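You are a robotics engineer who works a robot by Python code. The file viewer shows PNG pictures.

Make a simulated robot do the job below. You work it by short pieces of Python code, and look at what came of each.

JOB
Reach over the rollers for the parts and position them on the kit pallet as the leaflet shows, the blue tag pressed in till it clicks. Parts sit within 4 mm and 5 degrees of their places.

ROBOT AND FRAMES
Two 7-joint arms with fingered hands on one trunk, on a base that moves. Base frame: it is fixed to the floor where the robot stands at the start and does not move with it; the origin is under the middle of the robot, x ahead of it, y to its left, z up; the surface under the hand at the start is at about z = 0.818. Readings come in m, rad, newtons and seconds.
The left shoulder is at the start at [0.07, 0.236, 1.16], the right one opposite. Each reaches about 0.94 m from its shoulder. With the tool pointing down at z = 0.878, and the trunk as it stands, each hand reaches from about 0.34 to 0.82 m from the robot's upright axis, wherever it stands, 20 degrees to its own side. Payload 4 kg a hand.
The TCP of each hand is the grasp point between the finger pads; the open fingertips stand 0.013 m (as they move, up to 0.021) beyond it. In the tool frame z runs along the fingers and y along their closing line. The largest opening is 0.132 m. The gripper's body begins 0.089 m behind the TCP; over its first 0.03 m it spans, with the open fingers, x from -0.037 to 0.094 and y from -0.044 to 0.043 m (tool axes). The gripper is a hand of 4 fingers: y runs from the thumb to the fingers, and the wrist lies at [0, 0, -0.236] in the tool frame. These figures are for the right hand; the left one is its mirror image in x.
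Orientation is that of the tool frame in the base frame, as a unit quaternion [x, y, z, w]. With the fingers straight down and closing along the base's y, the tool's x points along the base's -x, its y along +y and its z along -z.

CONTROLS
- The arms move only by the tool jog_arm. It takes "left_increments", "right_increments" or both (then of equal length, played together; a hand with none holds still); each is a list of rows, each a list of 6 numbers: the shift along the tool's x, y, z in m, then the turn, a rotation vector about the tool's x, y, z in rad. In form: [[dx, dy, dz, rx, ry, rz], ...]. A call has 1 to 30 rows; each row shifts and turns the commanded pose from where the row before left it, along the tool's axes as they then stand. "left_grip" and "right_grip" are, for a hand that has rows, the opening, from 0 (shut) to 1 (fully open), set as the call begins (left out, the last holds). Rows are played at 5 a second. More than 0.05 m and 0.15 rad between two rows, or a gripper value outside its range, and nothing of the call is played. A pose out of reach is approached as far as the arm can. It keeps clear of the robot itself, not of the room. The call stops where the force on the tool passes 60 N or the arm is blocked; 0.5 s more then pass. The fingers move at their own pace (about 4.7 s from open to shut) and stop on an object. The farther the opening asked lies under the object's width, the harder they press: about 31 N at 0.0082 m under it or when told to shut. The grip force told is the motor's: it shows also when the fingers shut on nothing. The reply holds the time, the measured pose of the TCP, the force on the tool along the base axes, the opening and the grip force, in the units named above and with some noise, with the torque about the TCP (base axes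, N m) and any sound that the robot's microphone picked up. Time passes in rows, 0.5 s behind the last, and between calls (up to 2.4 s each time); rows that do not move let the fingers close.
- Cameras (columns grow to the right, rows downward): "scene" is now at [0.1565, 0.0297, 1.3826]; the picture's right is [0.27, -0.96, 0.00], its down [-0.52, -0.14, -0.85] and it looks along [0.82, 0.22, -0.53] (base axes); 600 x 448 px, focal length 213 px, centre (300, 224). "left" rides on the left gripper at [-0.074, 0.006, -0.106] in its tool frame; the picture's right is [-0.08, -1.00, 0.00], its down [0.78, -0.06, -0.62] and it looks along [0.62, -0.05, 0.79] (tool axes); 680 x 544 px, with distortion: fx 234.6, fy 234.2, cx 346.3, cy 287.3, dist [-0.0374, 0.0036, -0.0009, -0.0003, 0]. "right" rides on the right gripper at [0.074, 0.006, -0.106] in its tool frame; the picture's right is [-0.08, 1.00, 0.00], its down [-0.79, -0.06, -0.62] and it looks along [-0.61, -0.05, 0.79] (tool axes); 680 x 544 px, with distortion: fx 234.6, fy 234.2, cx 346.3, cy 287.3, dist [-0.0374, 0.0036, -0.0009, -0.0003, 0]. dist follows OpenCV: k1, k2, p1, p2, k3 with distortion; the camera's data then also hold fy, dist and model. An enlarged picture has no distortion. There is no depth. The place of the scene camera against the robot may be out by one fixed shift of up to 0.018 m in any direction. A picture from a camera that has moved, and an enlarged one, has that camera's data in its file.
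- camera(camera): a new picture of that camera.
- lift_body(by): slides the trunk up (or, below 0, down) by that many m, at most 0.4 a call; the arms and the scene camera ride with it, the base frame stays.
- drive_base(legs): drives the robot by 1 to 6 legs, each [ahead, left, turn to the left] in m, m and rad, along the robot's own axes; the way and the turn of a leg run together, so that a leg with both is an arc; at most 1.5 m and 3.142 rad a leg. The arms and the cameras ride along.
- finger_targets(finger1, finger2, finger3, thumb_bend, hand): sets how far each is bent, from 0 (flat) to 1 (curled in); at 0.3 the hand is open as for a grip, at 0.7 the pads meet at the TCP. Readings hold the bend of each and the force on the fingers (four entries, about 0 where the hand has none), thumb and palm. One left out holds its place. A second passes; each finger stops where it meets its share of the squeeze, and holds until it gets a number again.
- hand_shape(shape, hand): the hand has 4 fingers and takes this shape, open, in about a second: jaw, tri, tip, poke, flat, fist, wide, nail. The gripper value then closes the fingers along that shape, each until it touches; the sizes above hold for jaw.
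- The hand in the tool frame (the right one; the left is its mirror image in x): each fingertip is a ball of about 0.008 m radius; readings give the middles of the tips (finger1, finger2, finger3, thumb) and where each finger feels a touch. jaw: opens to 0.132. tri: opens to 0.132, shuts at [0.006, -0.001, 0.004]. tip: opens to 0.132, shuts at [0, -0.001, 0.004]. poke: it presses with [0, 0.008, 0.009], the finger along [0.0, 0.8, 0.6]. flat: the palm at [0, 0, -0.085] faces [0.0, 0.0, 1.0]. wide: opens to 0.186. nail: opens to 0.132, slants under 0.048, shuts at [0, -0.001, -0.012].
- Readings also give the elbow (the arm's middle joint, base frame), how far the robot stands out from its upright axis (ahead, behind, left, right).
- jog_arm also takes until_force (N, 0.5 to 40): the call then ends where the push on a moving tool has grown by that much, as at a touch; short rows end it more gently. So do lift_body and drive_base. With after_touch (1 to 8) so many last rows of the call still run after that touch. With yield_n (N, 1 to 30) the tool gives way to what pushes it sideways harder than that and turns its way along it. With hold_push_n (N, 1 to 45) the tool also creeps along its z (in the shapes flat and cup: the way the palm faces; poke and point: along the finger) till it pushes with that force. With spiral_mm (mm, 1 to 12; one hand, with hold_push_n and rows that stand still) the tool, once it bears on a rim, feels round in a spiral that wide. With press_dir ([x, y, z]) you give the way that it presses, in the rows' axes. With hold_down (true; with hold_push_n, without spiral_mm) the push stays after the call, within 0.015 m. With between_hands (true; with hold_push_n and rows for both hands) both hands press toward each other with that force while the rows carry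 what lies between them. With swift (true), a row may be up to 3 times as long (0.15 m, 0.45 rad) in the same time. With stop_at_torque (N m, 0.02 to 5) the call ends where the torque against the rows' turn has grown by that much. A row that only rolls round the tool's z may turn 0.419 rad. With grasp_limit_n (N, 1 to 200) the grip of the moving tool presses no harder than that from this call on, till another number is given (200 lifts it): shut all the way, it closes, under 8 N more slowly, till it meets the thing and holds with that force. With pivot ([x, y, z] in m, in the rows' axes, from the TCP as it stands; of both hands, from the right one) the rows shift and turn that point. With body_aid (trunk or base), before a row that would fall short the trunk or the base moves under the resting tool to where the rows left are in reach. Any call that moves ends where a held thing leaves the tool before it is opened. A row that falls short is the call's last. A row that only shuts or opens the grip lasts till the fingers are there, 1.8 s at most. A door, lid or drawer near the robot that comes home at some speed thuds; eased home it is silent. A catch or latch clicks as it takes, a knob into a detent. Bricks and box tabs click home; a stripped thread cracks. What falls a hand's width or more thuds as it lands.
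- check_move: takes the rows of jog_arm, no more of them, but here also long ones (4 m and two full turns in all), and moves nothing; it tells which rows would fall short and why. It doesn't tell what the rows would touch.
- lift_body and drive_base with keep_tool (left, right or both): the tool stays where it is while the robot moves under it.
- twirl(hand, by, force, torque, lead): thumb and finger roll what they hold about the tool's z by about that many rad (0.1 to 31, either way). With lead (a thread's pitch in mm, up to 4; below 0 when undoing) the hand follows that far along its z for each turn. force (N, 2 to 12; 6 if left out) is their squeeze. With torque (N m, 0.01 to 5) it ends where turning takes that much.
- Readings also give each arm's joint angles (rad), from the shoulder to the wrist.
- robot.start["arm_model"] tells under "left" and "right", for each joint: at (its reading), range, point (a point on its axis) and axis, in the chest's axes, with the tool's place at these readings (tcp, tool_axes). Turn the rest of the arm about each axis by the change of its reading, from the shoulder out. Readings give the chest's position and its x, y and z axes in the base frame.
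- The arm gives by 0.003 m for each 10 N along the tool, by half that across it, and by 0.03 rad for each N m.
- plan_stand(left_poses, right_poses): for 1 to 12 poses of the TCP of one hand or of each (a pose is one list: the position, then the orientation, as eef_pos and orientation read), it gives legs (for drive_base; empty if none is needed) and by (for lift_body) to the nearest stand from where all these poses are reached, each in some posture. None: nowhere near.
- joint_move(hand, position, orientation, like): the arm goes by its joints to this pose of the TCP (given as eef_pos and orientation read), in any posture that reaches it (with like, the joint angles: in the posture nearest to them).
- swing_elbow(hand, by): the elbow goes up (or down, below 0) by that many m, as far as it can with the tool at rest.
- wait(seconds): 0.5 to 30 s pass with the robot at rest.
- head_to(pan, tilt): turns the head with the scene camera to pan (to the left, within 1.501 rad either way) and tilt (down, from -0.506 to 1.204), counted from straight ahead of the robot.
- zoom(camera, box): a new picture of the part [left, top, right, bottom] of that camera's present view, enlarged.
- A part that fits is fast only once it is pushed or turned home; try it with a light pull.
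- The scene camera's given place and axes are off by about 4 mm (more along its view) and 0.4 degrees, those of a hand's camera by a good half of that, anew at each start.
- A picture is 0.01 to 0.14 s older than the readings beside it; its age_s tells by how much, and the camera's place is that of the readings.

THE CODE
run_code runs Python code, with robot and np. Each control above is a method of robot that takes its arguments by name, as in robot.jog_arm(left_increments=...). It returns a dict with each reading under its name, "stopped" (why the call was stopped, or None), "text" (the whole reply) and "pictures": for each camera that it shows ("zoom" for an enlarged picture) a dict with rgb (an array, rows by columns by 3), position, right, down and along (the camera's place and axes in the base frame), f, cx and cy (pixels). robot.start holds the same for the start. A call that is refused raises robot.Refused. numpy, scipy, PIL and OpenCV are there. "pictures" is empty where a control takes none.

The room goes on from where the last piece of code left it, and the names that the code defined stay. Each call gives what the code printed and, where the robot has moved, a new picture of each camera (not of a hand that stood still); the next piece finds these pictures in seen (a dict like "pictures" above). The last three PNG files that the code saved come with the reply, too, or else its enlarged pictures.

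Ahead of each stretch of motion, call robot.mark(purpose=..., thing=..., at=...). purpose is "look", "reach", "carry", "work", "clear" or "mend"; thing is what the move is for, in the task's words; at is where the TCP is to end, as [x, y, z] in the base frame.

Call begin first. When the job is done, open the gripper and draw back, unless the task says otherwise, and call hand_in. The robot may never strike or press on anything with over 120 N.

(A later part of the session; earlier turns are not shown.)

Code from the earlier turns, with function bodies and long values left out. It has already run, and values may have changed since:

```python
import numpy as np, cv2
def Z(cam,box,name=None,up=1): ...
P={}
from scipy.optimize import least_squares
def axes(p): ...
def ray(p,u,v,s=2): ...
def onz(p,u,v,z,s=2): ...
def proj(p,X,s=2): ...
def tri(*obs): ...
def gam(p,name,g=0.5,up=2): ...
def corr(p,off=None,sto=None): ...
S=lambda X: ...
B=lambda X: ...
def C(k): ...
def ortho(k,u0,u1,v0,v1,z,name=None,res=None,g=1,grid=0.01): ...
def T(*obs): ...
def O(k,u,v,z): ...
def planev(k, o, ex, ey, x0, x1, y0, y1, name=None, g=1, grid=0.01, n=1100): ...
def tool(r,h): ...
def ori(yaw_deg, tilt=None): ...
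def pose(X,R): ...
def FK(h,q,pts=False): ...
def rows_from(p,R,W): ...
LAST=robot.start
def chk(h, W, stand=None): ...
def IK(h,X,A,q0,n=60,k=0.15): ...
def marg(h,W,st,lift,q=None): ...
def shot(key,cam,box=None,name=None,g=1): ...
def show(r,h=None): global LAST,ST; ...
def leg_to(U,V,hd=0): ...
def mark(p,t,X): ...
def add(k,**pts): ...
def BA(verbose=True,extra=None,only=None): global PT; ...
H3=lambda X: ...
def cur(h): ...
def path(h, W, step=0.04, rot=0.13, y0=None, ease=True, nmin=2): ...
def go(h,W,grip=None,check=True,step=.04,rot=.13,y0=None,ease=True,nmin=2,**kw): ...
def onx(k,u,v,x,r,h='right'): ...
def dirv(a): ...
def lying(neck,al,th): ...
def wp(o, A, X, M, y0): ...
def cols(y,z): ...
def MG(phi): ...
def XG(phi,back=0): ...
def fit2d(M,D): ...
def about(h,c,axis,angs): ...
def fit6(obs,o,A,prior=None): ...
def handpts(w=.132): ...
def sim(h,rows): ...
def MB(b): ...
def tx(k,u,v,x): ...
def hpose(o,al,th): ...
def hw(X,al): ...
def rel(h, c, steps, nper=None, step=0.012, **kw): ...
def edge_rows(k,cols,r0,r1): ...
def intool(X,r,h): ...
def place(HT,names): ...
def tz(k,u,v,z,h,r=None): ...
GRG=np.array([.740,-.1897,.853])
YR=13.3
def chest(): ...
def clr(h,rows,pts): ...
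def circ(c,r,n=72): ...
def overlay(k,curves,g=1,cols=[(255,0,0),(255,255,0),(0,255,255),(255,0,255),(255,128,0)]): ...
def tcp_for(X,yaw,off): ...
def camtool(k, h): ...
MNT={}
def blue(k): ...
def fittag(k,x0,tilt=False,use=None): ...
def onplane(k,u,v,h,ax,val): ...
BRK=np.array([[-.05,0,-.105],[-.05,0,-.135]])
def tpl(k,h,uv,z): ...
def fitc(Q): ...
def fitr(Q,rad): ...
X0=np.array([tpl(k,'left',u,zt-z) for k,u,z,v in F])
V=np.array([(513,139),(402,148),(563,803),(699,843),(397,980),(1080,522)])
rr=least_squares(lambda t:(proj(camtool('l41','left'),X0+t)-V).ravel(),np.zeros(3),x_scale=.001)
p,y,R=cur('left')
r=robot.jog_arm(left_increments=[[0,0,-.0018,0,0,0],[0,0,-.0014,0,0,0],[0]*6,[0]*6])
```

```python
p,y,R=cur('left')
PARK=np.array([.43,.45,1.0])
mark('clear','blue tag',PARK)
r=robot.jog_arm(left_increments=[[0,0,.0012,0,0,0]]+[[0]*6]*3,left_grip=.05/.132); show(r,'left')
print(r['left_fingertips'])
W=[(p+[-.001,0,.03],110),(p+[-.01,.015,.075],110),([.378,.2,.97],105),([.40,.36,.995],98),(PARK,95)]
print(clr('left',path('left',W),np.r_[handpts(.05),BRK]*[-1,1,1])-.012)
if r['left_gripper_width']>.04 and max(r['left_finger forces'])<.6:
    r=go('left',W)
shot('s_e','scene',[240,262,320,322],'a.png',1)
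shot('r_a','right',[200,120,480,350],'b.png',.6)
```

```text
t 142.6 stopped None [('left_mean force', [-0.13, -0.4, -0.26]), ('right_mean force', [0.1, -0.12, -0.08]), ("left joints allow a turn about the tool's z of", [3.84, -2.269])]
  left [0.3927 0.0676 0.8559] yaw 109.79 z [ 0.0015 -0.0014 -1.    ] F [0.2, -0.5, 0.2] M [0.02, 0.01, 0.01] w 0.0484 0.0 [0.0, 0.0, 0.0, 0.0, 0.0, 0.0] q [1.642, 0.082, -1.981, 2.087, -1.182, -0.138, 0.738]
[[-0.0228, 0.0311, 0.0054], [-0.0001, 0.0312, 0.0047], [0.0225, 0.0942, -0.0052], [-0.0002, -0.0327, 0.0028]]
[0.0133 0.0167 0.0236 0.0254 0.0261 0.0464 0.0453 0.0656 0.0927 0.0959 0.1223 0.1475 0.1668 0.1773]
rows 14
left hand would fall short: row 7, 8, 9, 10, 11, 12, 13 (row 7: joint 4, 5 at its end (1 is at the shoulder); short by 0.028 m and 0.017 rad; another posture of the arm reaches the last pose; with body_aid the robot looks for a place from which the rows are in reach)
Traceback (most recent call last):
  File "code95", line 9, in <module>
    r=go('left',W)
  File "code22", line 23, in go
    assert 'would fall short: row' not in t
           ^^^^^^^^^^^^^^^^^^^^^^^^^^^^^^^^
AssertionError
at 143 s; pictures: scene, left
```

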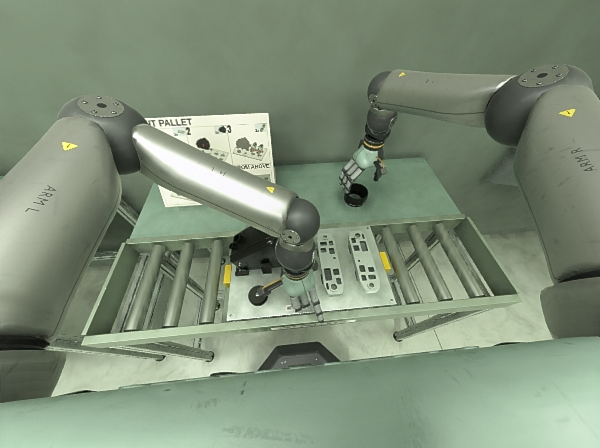

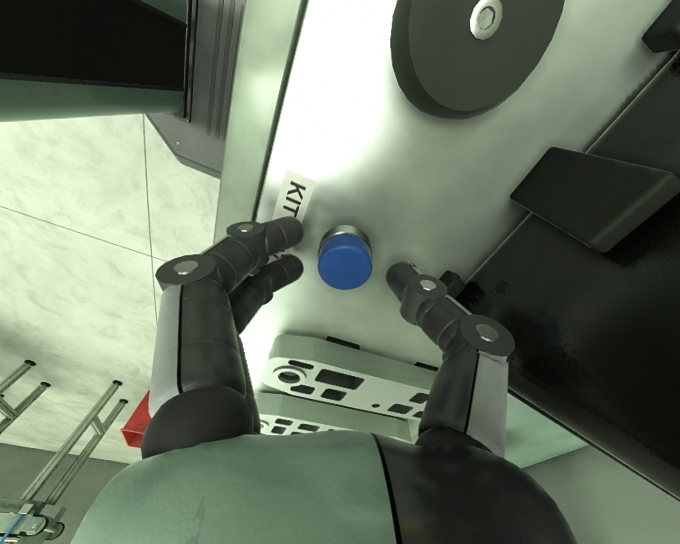

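```python
shot('l46','left',[380,0,580,160],'c.png',.7)
p,y,R=cur('left')
PARK=np.array([.50,.46,.96])
W=[(p+[-.001,0,.028],110),(p+[-.005,.018,.052],110),([.383,.19,.918],110),([.42,.36,.93],110),(PARK,110)]
print(clr('left',path('left',W),np.r_[handpts(.05),BRK]*[-1,1,1])-.012)
mark('clear','blue tag',PARK)
r=go('left',W)
shot('s_e','scene',[240,262,320,322],'a.png',1)
shot('r_a','right',[200,100,480,330],'b.png',.6)
```

```text
[0.0133 0.0162 0.0199 0.0218 0.0226 0.0397 0.0345 0.047  0.0679 0.0681 0.0942 0.1194 0.1389 0.1497]
rows 14
every row is in reach
t 146.4 stopped None [("left joints allow a turn about the tool's z of", [2.618, -3.316])]
  left [0.4974 0.4573 0.9598] yaw 110.20 z [-0.0015  0.0013 -1.    ] F [-0.6, 0.0, 0.1] M [-0.03, 0.01, 0.02] w 0.0507 0.0 [0.1, 0.0, 0.0, 0.0, 0.0, 0.0] q [2.012, 1.216, -2.089, 2.058, -1.414, 0.08, -0.41]
at 146 s; pictures: scene, left, c.png, a.png, b.png
```

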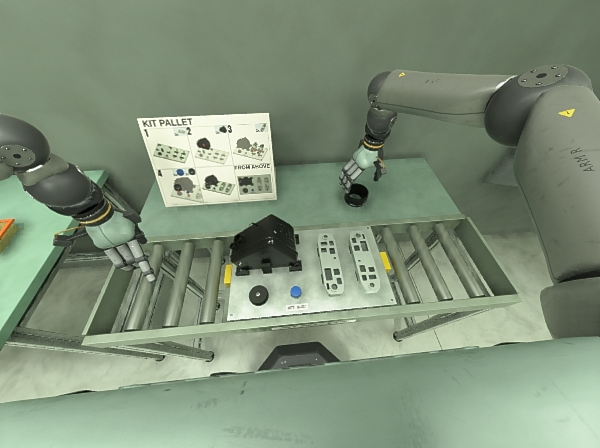

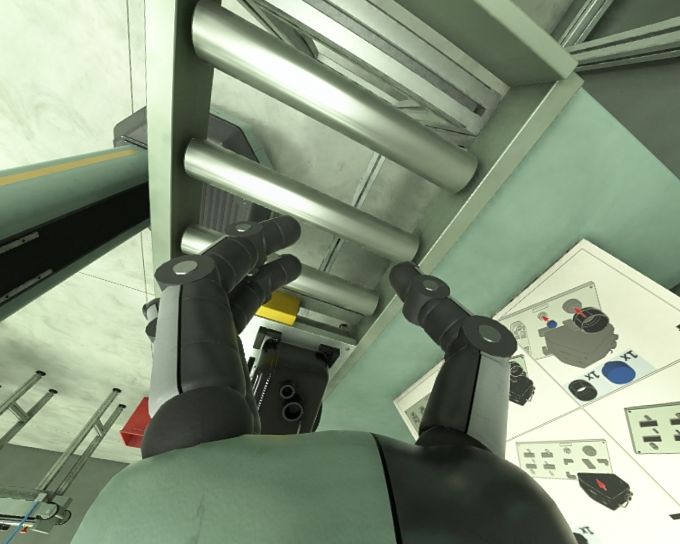

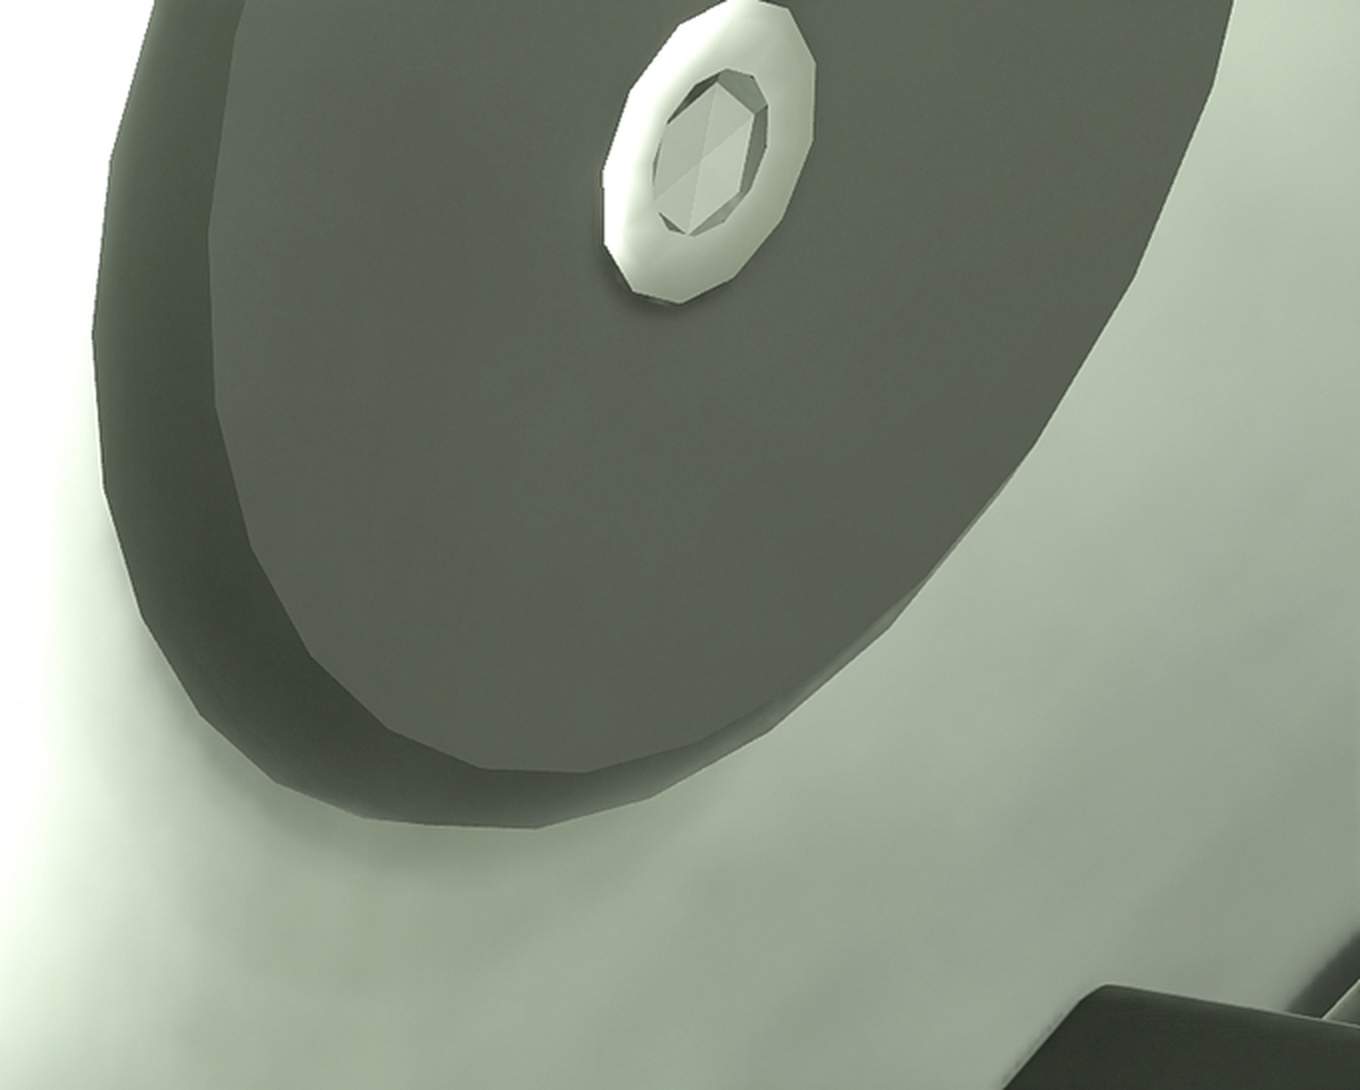

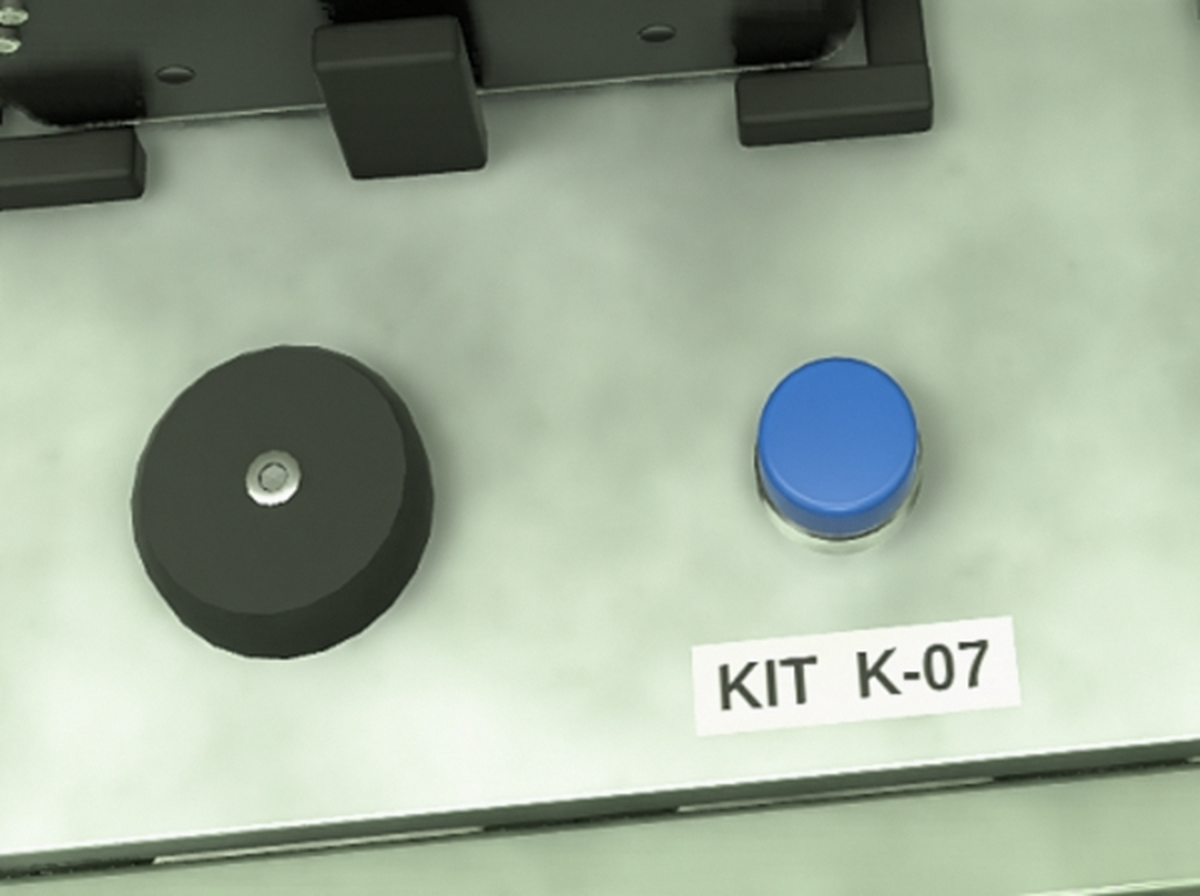

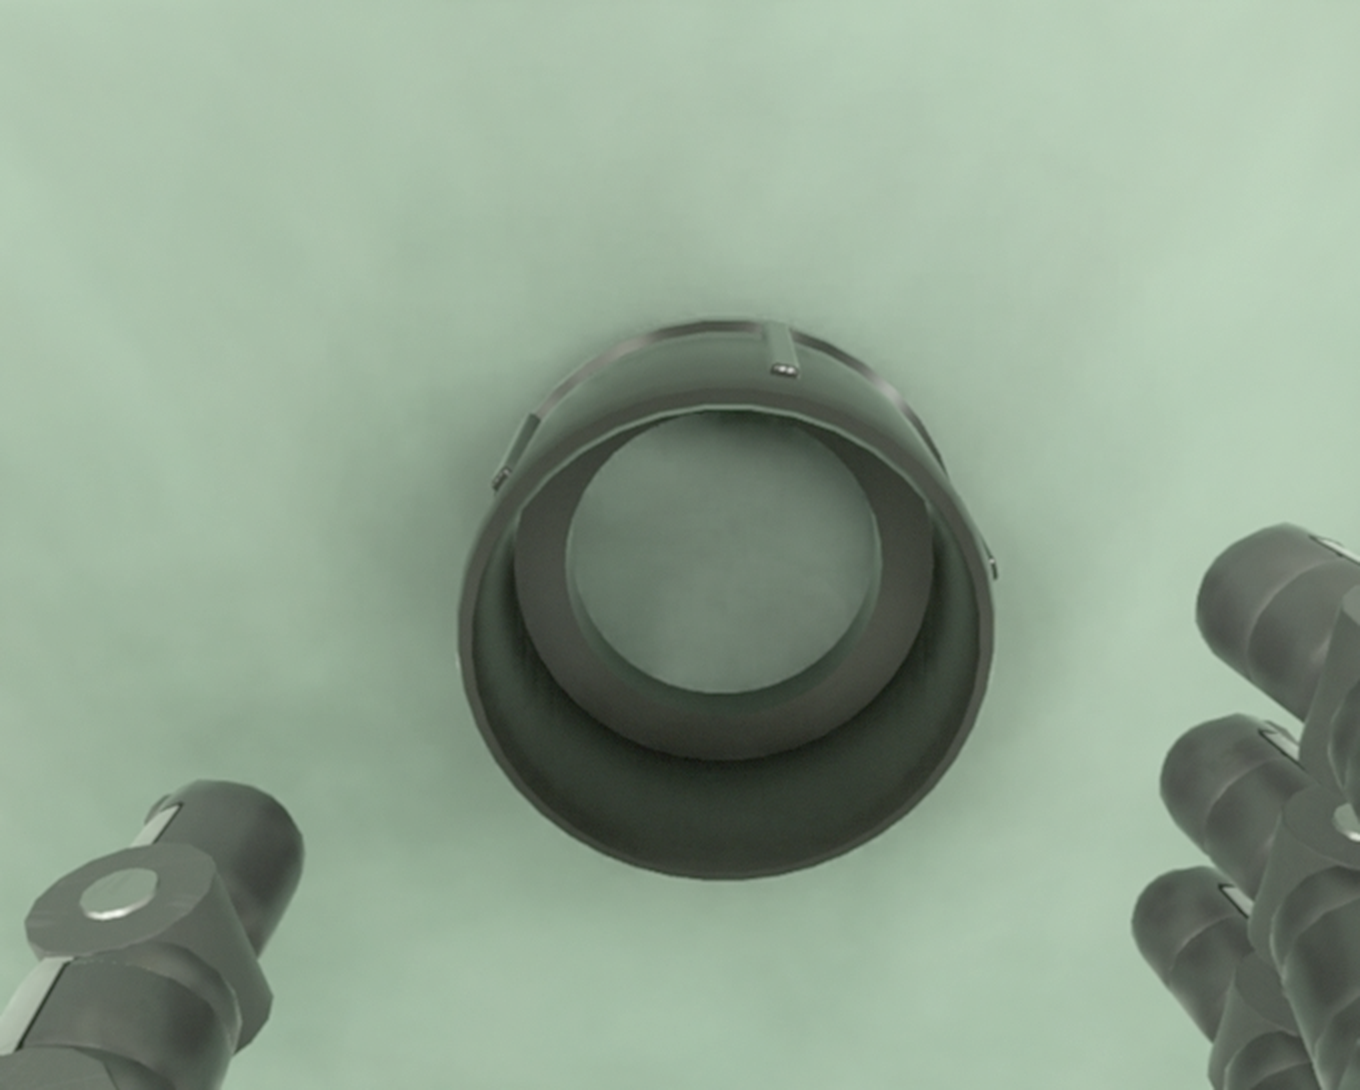

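```python
btop=[(235,40),(208,235),(216,405),(251,547),(311,656),(388,728),(481,768),(587,772),(700,740),(1135,275),(1214,85)]
bbot=[(110,163),(92,335),(105,487),(142,616),(201,715),(276,782),(364,818),(538,828),(650,798),(768,732)]
print('boss top',fitc([O('l46',*u,.854) for u in btop]),'bot',fitc([O('l46',*u,.8345) for u in bbot]))
rim=[(459,630),(994,630),(725,879),(725,391),(540,815),(915,810)]
hole=[(566,555),(881,555),(725,711),(620,672),(835,667)]
print('rim',fitc([O('r_a',*u,.866) for u in rim]),'hole',fitc([O('r_a',*u,.826) for u in hole]))
p,y,R=cur('right'); print(p,y,GRG,YR)
print('rim in tool',fitc([tpl('r_a','right',u,p[2]-.866) for u in rim]))
mark('reach','black ring',GRG)
r=go('right',[(GRG,YR)],step=.02)
shot('r_b','right',[200,130,490,370],'a.png',.6)
shot('s_f','scene',[330,170,385,215],'b.png',.7)
```

```text
boss top (array([0.3928, 0.1762, 0.0245]), np.float64(2.0160088056726428e-05)) bot (array([0.3948, 0.1795, 0.031 ]), np.float64(0.00040614658728178784))
rim (array([ 0.7415, -0.19  ,  0.0417]), np.float64(0.0002815123327201664)) hole (array([ 0.741 , -0.1899,  0.0293]), np.float64(0.00016444185745929208))
[ 0.7391 -0.189   0.9153] 13.356231321780578 [ 0.74   -0.1897  0.853 ] 13.3
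Traceback (most recent call last):
  File "code97", line 8, in <module>
    print('rim in tool',fitc([tpl('r_a','right',u,p[2]-.866) for u in rim]))
                              ~~~^^^^^^^^^^^^^^^^^^^^^^^^^^^
  File "code86", line 2, in tpl
    o,d=ray(camtool(k,h),*uv); return o+d*(z-o[2])/d[2]
            ~~~~~~~^^^^^
  File "code77", line 4, in camtool
    q=dict(P[k]); q['position']=MNT[h][0]; q['right'],q['down'],q['along']=MNT[h][1].T; return q
                                ~~~^^^
KeyError: 'right'
at 146 s; pictures: none, as the robot has not moved
```

```python
Ps=[];Rs=[];TT=[]
for i in range(12):
    r=robot.camera(camera='right'); q=r['pictures']['right']
    rr_=r if 'right_eef_pos' in r else LAST
    pp,RR=tool(rr_,'right'); TT.append(S(pp))
    Ps.append(RR.inv().apply(np.array(q['position'])-pp)); Rs.append(RR.inv().apply(np.array([q['right'],q['down'],q['along']])).T)
MNT['right']=(np.mean(Ps,0),np.mean(Rs,0)); print(MNT, np.std(Ps,0), np.mean(TT,0),np.std(TT,0))
print('rim in tool',fitc([tpl('r_a','right',u,p[2]-.866) for u in rim]))
mark('reach','black ring',GRG)
r=go('right',[(GRG,YR)],step=.02)
shot('r_b','right',[200,130,490,370],'a.png',.6)
shot('s_f','scene',[330,170,385,215],'b.png',.7)
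```

```text
{'left': (array([-0.0777,  0.0049, -0.1058]), array([[-0.0733,  0.7854,  0.6146],
       [-0.9973, -0.0579, -0.0449],
       [ 0.0003, -0.6162,  0.7876]])), 'right': (array([ 0.0743,  0.0043, -0.1058]), array([[-0.0759, -0.7849, -0.6149],
       [ 0.9971, -0.0594, -0.0472],
       [ 0.0004, -0.6168,  0.7873]]))} [0. 0. 0.] [ 0.7391 -0.189   0.9153] [0. 0. 0.]
rim in tool (array([-0.0034,  0.0009,  0.0417]), np.float64(0.0003141879462935119))
rows 5
every row is in reach
t 148.5 stopped None [("right joints allow a turn about the tool's z of", [2.967, -3.665])]
  right [ 0.7393 -0.1904  0.8529] yaw 13.36 z [ 0.002 -0.002 -1.   ] F [-0.6, -0.5, -1.0] M [0.02, -0.03, 0.0] w 0.1083 0.0 [0.0, 0.1, 0.0, 0.0, 0.0, 0.0] q [1.604, 0.356, -2.136, 0.897, -1.134, 0.356, 0.38]
at 149 s; pictures: scene, right, a.png, b.png
```

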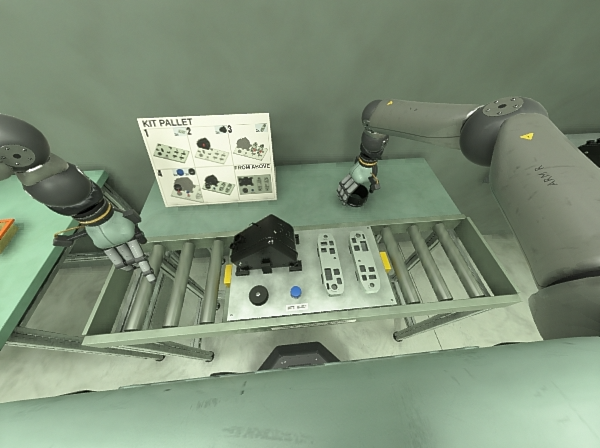

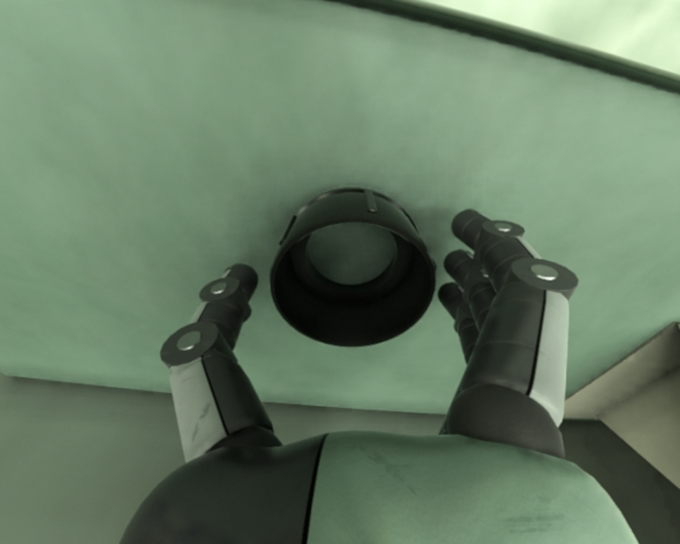

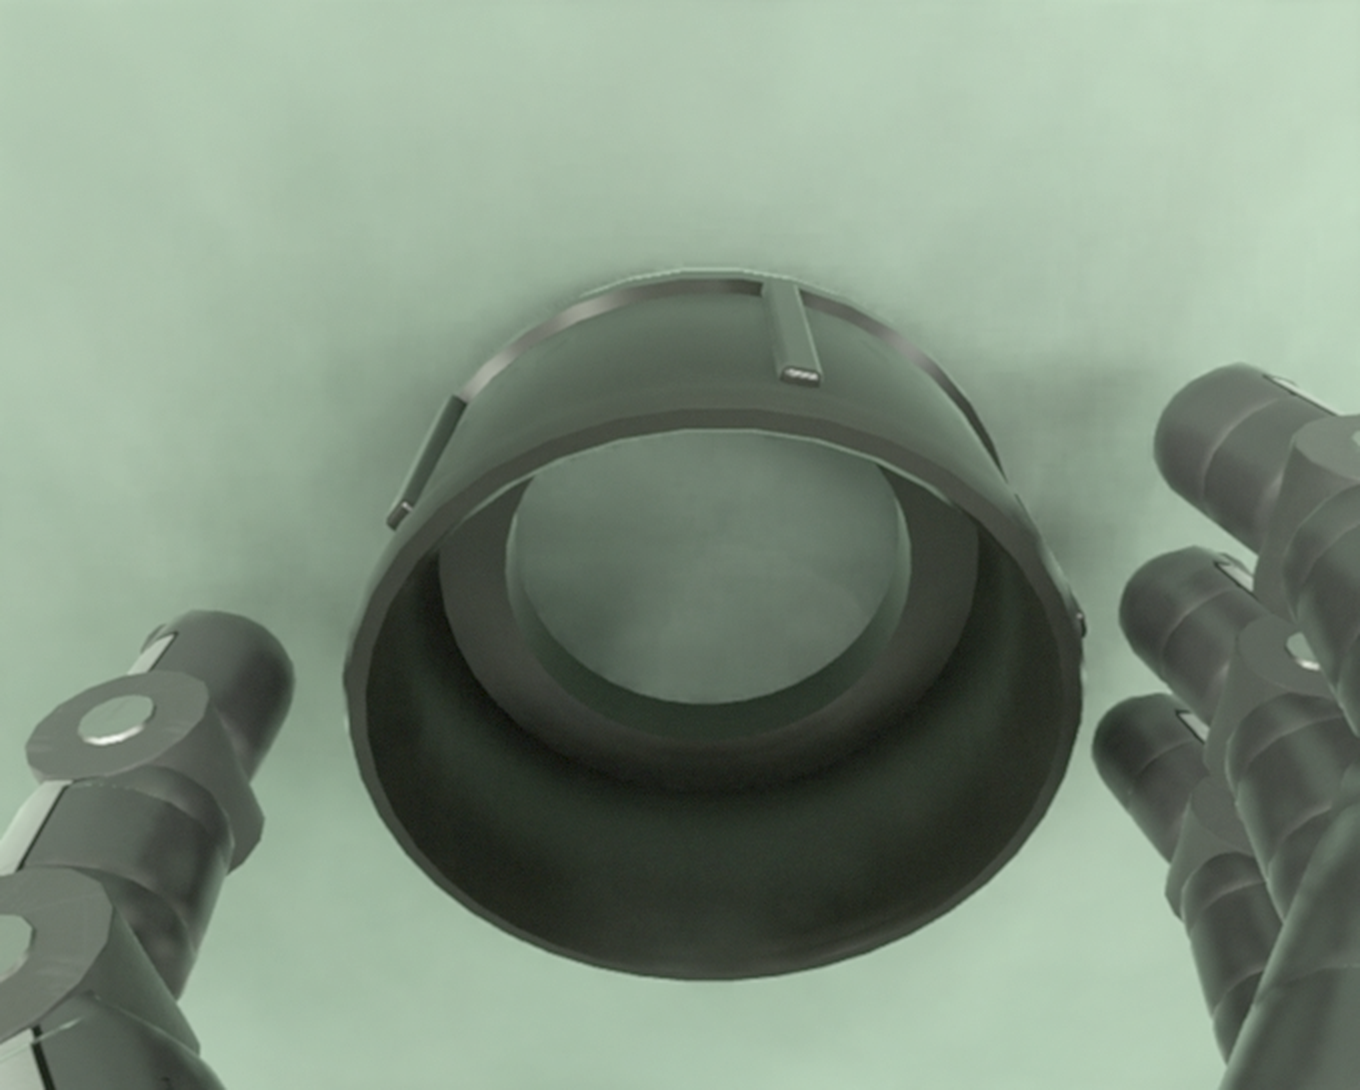

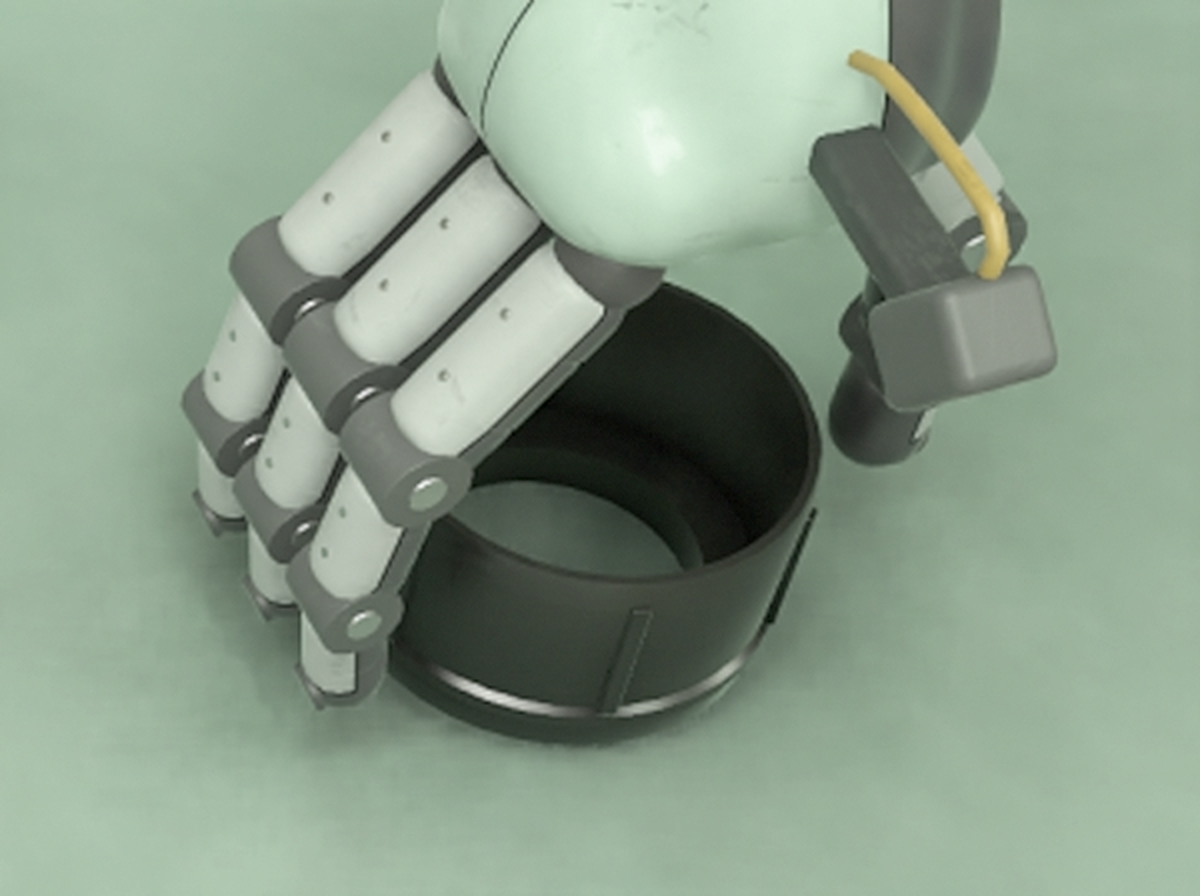

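```python
p,y,R=cur('right')
rim_b=[(344,690),(1083,690),(715,980),(715,409),(450,893),(985,885),(450,500),(985,497)]
for z in(-.012,-.013,-.014): print(z,fitc([tpl('r_b','right',u,z) for u in rim_b]))
q=camtool('r_b','right'); ft=np.array(LAST['right_fingertips']); print(ft)
ftm=np.array([[.023,.0622,.005],[0,.0622,.005],[-.023,.0622,.005],[0,-.0642,.004]])
im=cv2.resize(P['r_b']['rgb'],None,fx=2,fy=2); im=(255*(im/255.)**.6).astype(np.uint8)
for c in ftm:
    d=c-q['position']; d/=np.linalg.norm(d); a=np.cross(d,[0,1,0]); a/=np.linalg.norm(a); b=np.cross(d,a)
    t=np.linspace(0,2*np.pi,50); uv=proj(q,c+.008*(np.outer(np.cos(t),a)+np.outer(np.sin(t),b)))
    cv2.polylines(im,[uv.round().astype(np.int32)],False,(255,0,0),1)
from PIL import Image
Image.fromarray(im).save('a.png')
```

```text
-0.012 (array([-0.0049,  0.0016,  0.0424]), np.float64(0.00023524707684246434))
-0.013 (array([-0.0041,  0.0016,  0.0419]), np.float64(0.0002327402033889831))
-0.014 (array([-0.0032,  0.0016,  0.0415]), np.float64(0.00023023332993549973))
[[ 0.0224  0.0626  0.0067]
 [-0.0007  0.0628  0.0042]
 [-0.0225  0.0616  0.0058]
 [-0.0001 -0.0641  0.0047]]
at 149 s; pictures: a.png
```

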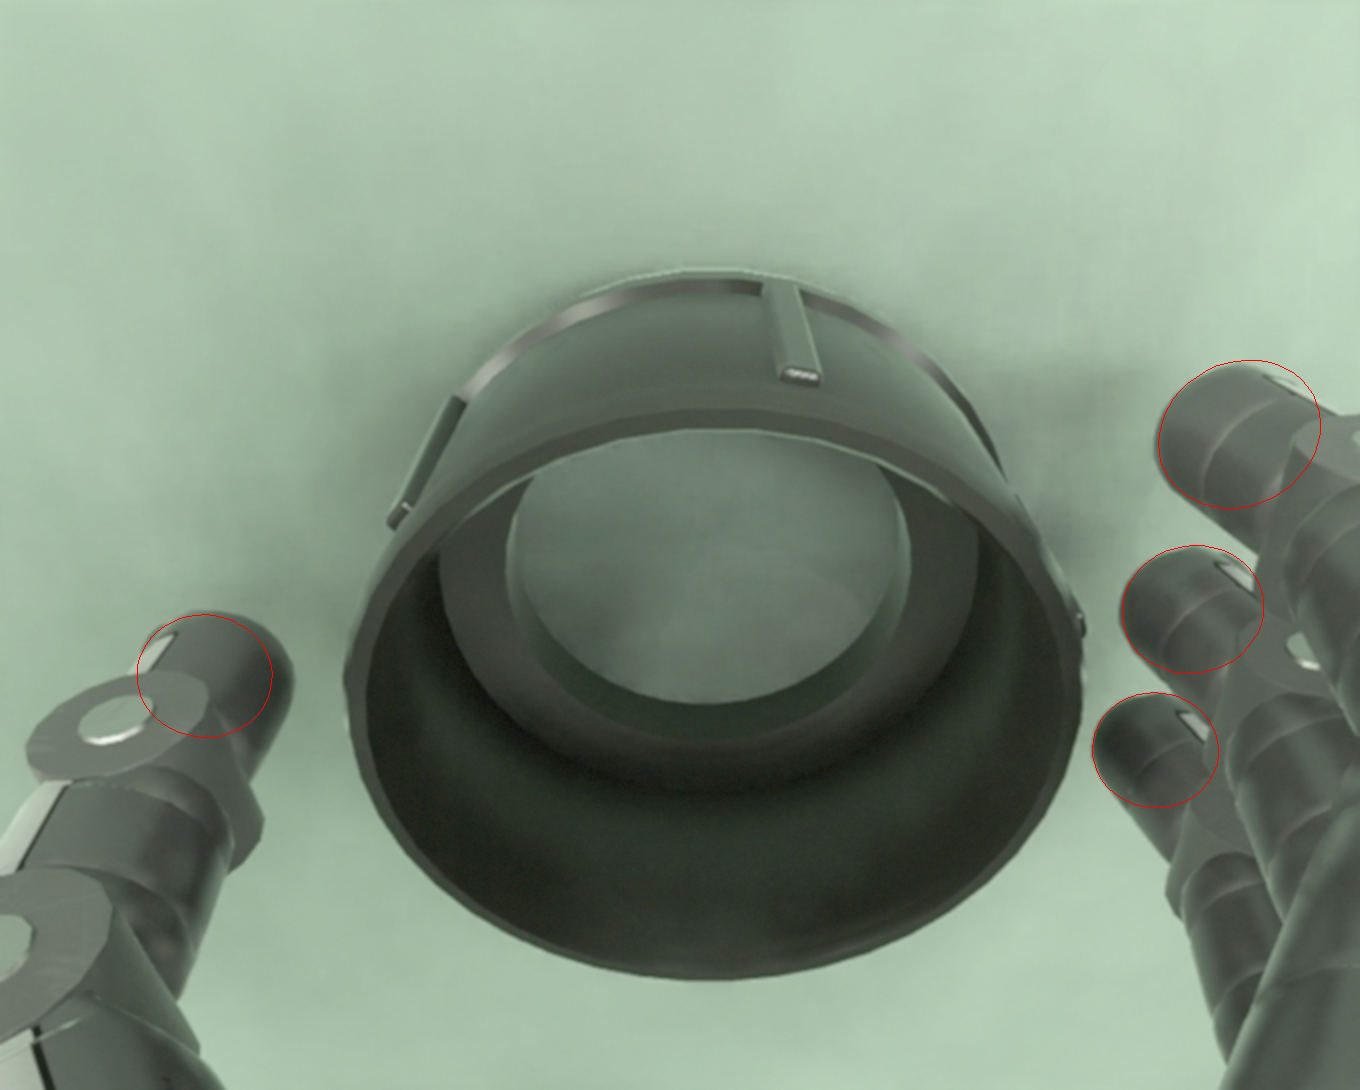

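```python
r=robot.jog_arm(right_increments=[[-.0033,.0014,0,0,0,0]]+[[0]*6]*8,right_grip=.064/.132,grasp_limit_n=16); show(r,'right')
print(r['right_fingertips'])
shot('r_c','right',[200,130,490,370],'a.png',.6)
```

```text
t 150.4 stopped None [('left_mean force', [-0.25, 0.1, 0.06]), ('right_mean force', [-0.25, 0.15, 0.15]), ('right_touch', [[0.02, 0.0359, 0.0046], [-0.0001, 0.0406, 0.0047], [-0.0195, 0.0345, 0.0054], [-0.0005, -0.0434, 0.0032]]), ("right joints allow a turn about the tool's z of", [2.967, -3.665])]
  right [ 0.7428 -0.187   0.8531] yaw 13.36 z [ 0.002 -0.002 -1.   ] F [-0.8, 0.4, 0.3] M [0.02, -0.02, -0.01] w 0.072 16.1 [5.1, 7.3, 4.7, 0.0, 17.1, 0.1] q [1.6, 0.342, -2.14, 0.874, -1.136, 0.367, 0.375]
[[0.0226, 0.0415, 0.0055], [-0.0002, 0.0459, 0.0056], [-0.0236, 0.0394, 0.0043], [-0.0003, -0.0498, 0.0032]]
at 150 s; pictures: scene, right, a.png
```

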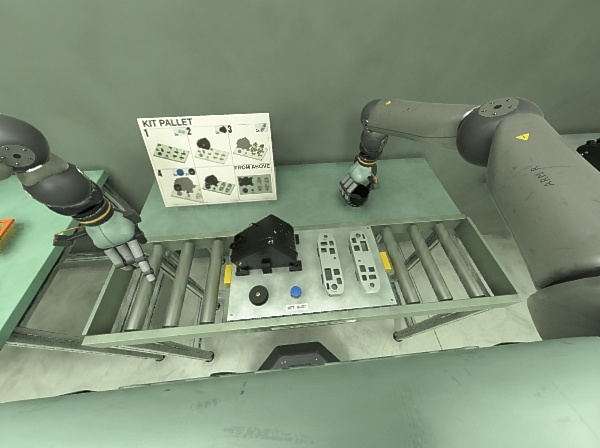

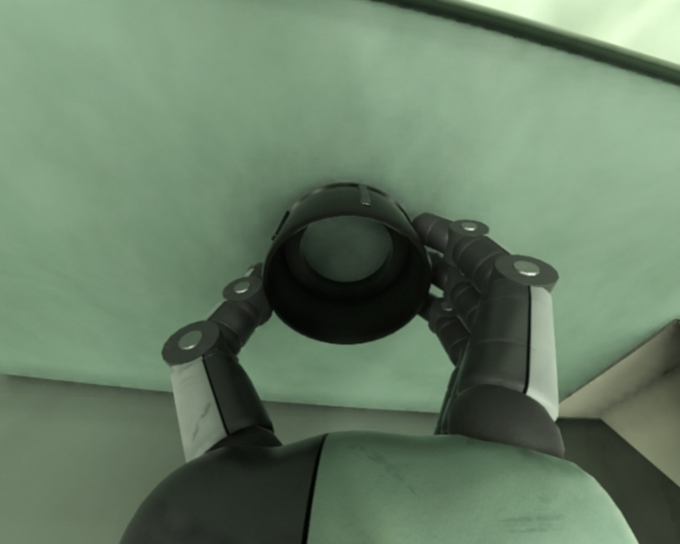

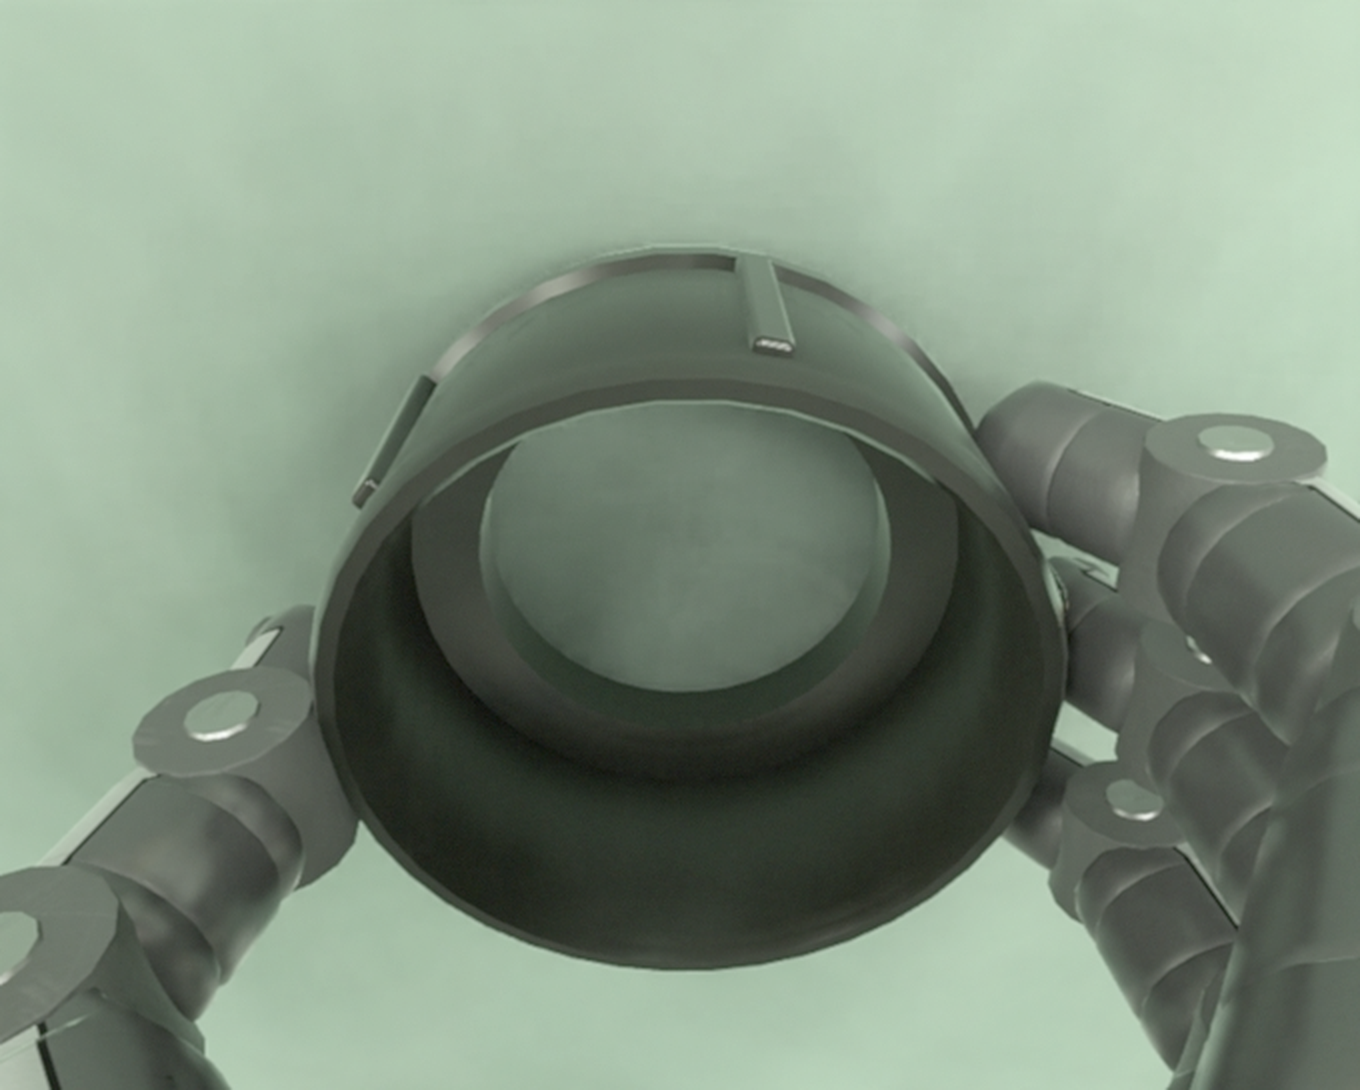

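```python
rim_c=[(312,670),(1067,670),(688,969),(688,379),(420,880),(965,872),(420,472),(965,474)]
print(fitc([tpl('r_c','right',u,-.0135) for u in rim_c]))
BOSS=np.array([.3926,.1768,.8345])
p,y,R=cur('right')
mark('carry','black ring',BOSS+[0,0,.033])
r=rel('right',p,[([0,0,.004],[0,0,0]),([0,0,.012],[0,0,0]),([0,0,.03],[0,0,0])],nper=[1,1,2])
shot('r_d','right',[200,130,490,370],'a.png',.6)
Pr=tcp_for(BOSS+[0,0,.033],15,[0,-.0015,0]); print(Pr)
W=[([.70,-.18,.925],13.5),([.60,-.15,.94],14),([.47,-.085,.94],14.5),([.397,.02,.935],15),([.39,.12,.925],15),(Pr+[0,0,.032],15)]
rows=path('right',W); 
t=np.linspace(0,2*np.pi,24); RP=np.array([[.045*np.cos(a),.045*np.sin(a),z] for a in t for z in(-.013,.033)])
print(clr('right',rows,np.r_[handpts(.08),BRK,[[-.03,.03,-.1],[-.03,-.03,-.1]]])-.012); print(clr('right',rows,RP))
print(np.array([S(p) for p,R in sim('right',rows)]))
print(robot.check_move(right_increments=rows)['text'][:400])
```

```text
(array([-0.0009, -0.001 ,  0.0419]), np.float64(0.00025404488457404973))
t 151.6 stopped None [('right_touch', [[0.0198, 0.0363, 0.0047], [0.0001, 0.0407, 0.0054], [-0.02, 0.0339, 0.0054], [-0.0001, -0.0436, 0.0028]]), ("right joints allow a turn about the tool's z of", [2.793, -3.665])]
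  right [ 0.7437 -0.1886  0.8837] yaw 13.36 z [ 0.004 -0.    -1.   ] F [0.6, 0.0, -0.1] M [-0.03, 0.0, 0.01] w 0.072 16.3 [5.2, 7.3, 4.7, 0.0, 17.0, 0.1] q [1.655, 0.363, -2.124, 0.915, -1.183, 0.37, 0.374]
[0.3922 0.1782 0.8675]
[0.1807 0.1756 0.1658 0.1538 0.1447 0.1355 0.1187 0.1027 0.0883 0.0691 0.0455 0.0503 0.0447 0.0278 0.023  0.0303 0.0292]
[0.2106 0.2055 0.1957 0.1837 0.1699 0.1547 0.1379 0.1182 0.0941 0.0749 0.0514 0.0377 0.0326 0.035  0.0354 0.0344 0.0333]
[[ 0.7331 -0.1869  0.8977]
 [ 0.711  -0.1825  0.9195]
 [ 0.6749 -0.1738  0.9315]
 [ 0.6377 -0.1629  0.9377]
 [ 0.6006 -0.1502  0.94  ]
 [ 0.5639 -0.1361  0.94  ]
 [ 0.5279 -0.1204  0.94  ]
 [ 0.4934 -0.1018  0.94  ]
 [ 0.4621 -0.0781  0.9399]
 [ 0.4345 -0.0501  0.939 ]
 [ 0.4114 -0.0185  0.9374]
 [ 0.3973  0.0179  0.9351]
 [ 0.393   0.0568  0.9324]
 [ 0.3905  0.0959  0.9286]
 [ 0.3901  0.1344  0.9213]
 [ 0.3911  0.1629  0.9082]
 [ 0.3922  0.1782  0.8995]]
every row is in reach
right fingertips at the last pose, as now bent (base frame): [[0.293, 0.296, 0.895], [0.31, 0.312, 0.895], [0.334, 0.317, 0.895], [0.358, 0.229, 0.897]]
at 152 s; pictures: scene, right, a.png
```

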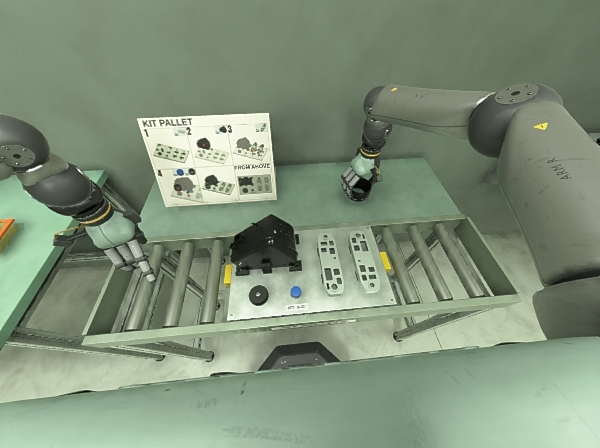

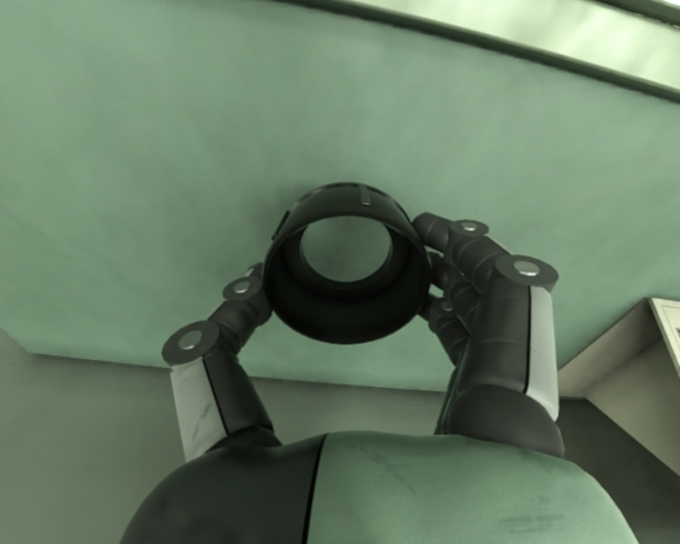

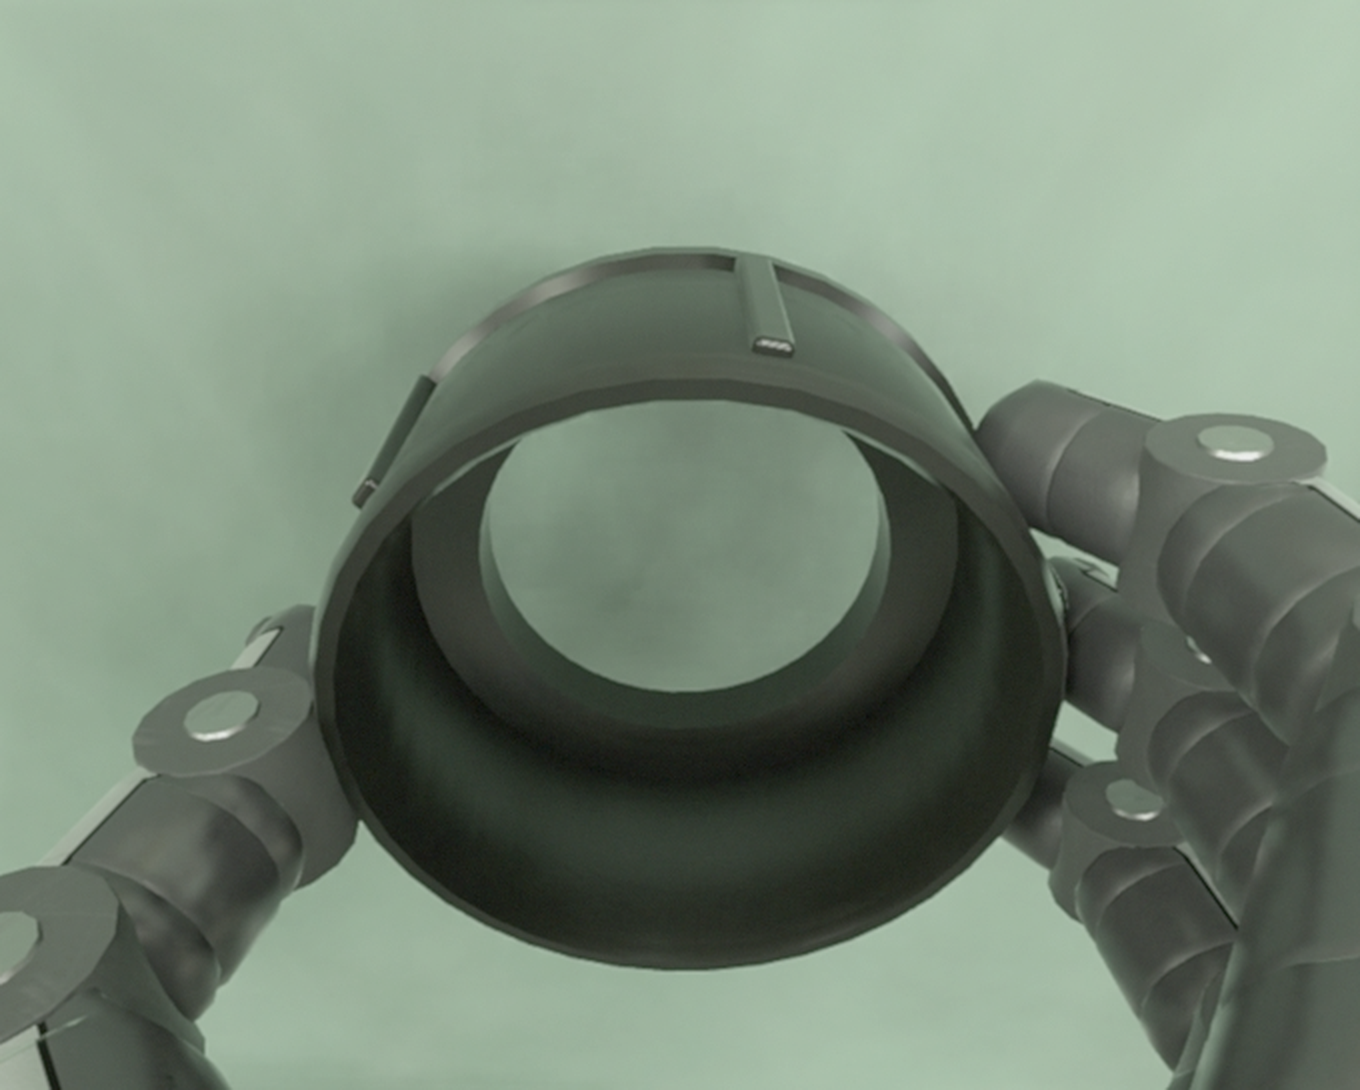

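```python
mark('carry','black ring',Pr)
r=go('right',W)
shot('r_e','right',[200,130,490,370],'a.png',.6)
shot('s_g','scene',[215,250,315,335],'b.png',.7)
```

```text
rows 17
every row is in reach
t 155.9 stopped None [('right_touch', [[0.0196, 0.0362, 0.005], [0.0005, 0.0396, 0.0049], [-0.0201, 0.034, 0.0053], [0.0001, -0.0423, 0.0036]]), ("right joints allow a turn about the tool's z of", [1.222, -3.142])]
  right [0.3903 0.18   0.8996] yaw 14.88 z [-0.008 -0.    -1.   ] F [0.0, -0.2, -0.6] M [0.0, 0.01, 0.0] w 0.072 15.8 [5.1, 7.2, 4.7, 0.0, 17.2, 0.0] q [1.751, -0.168, -1.892, 1.89, -1.182, 0.065, 1.782]
at 156 s; pictures: scene, right, a.png, b.png
```

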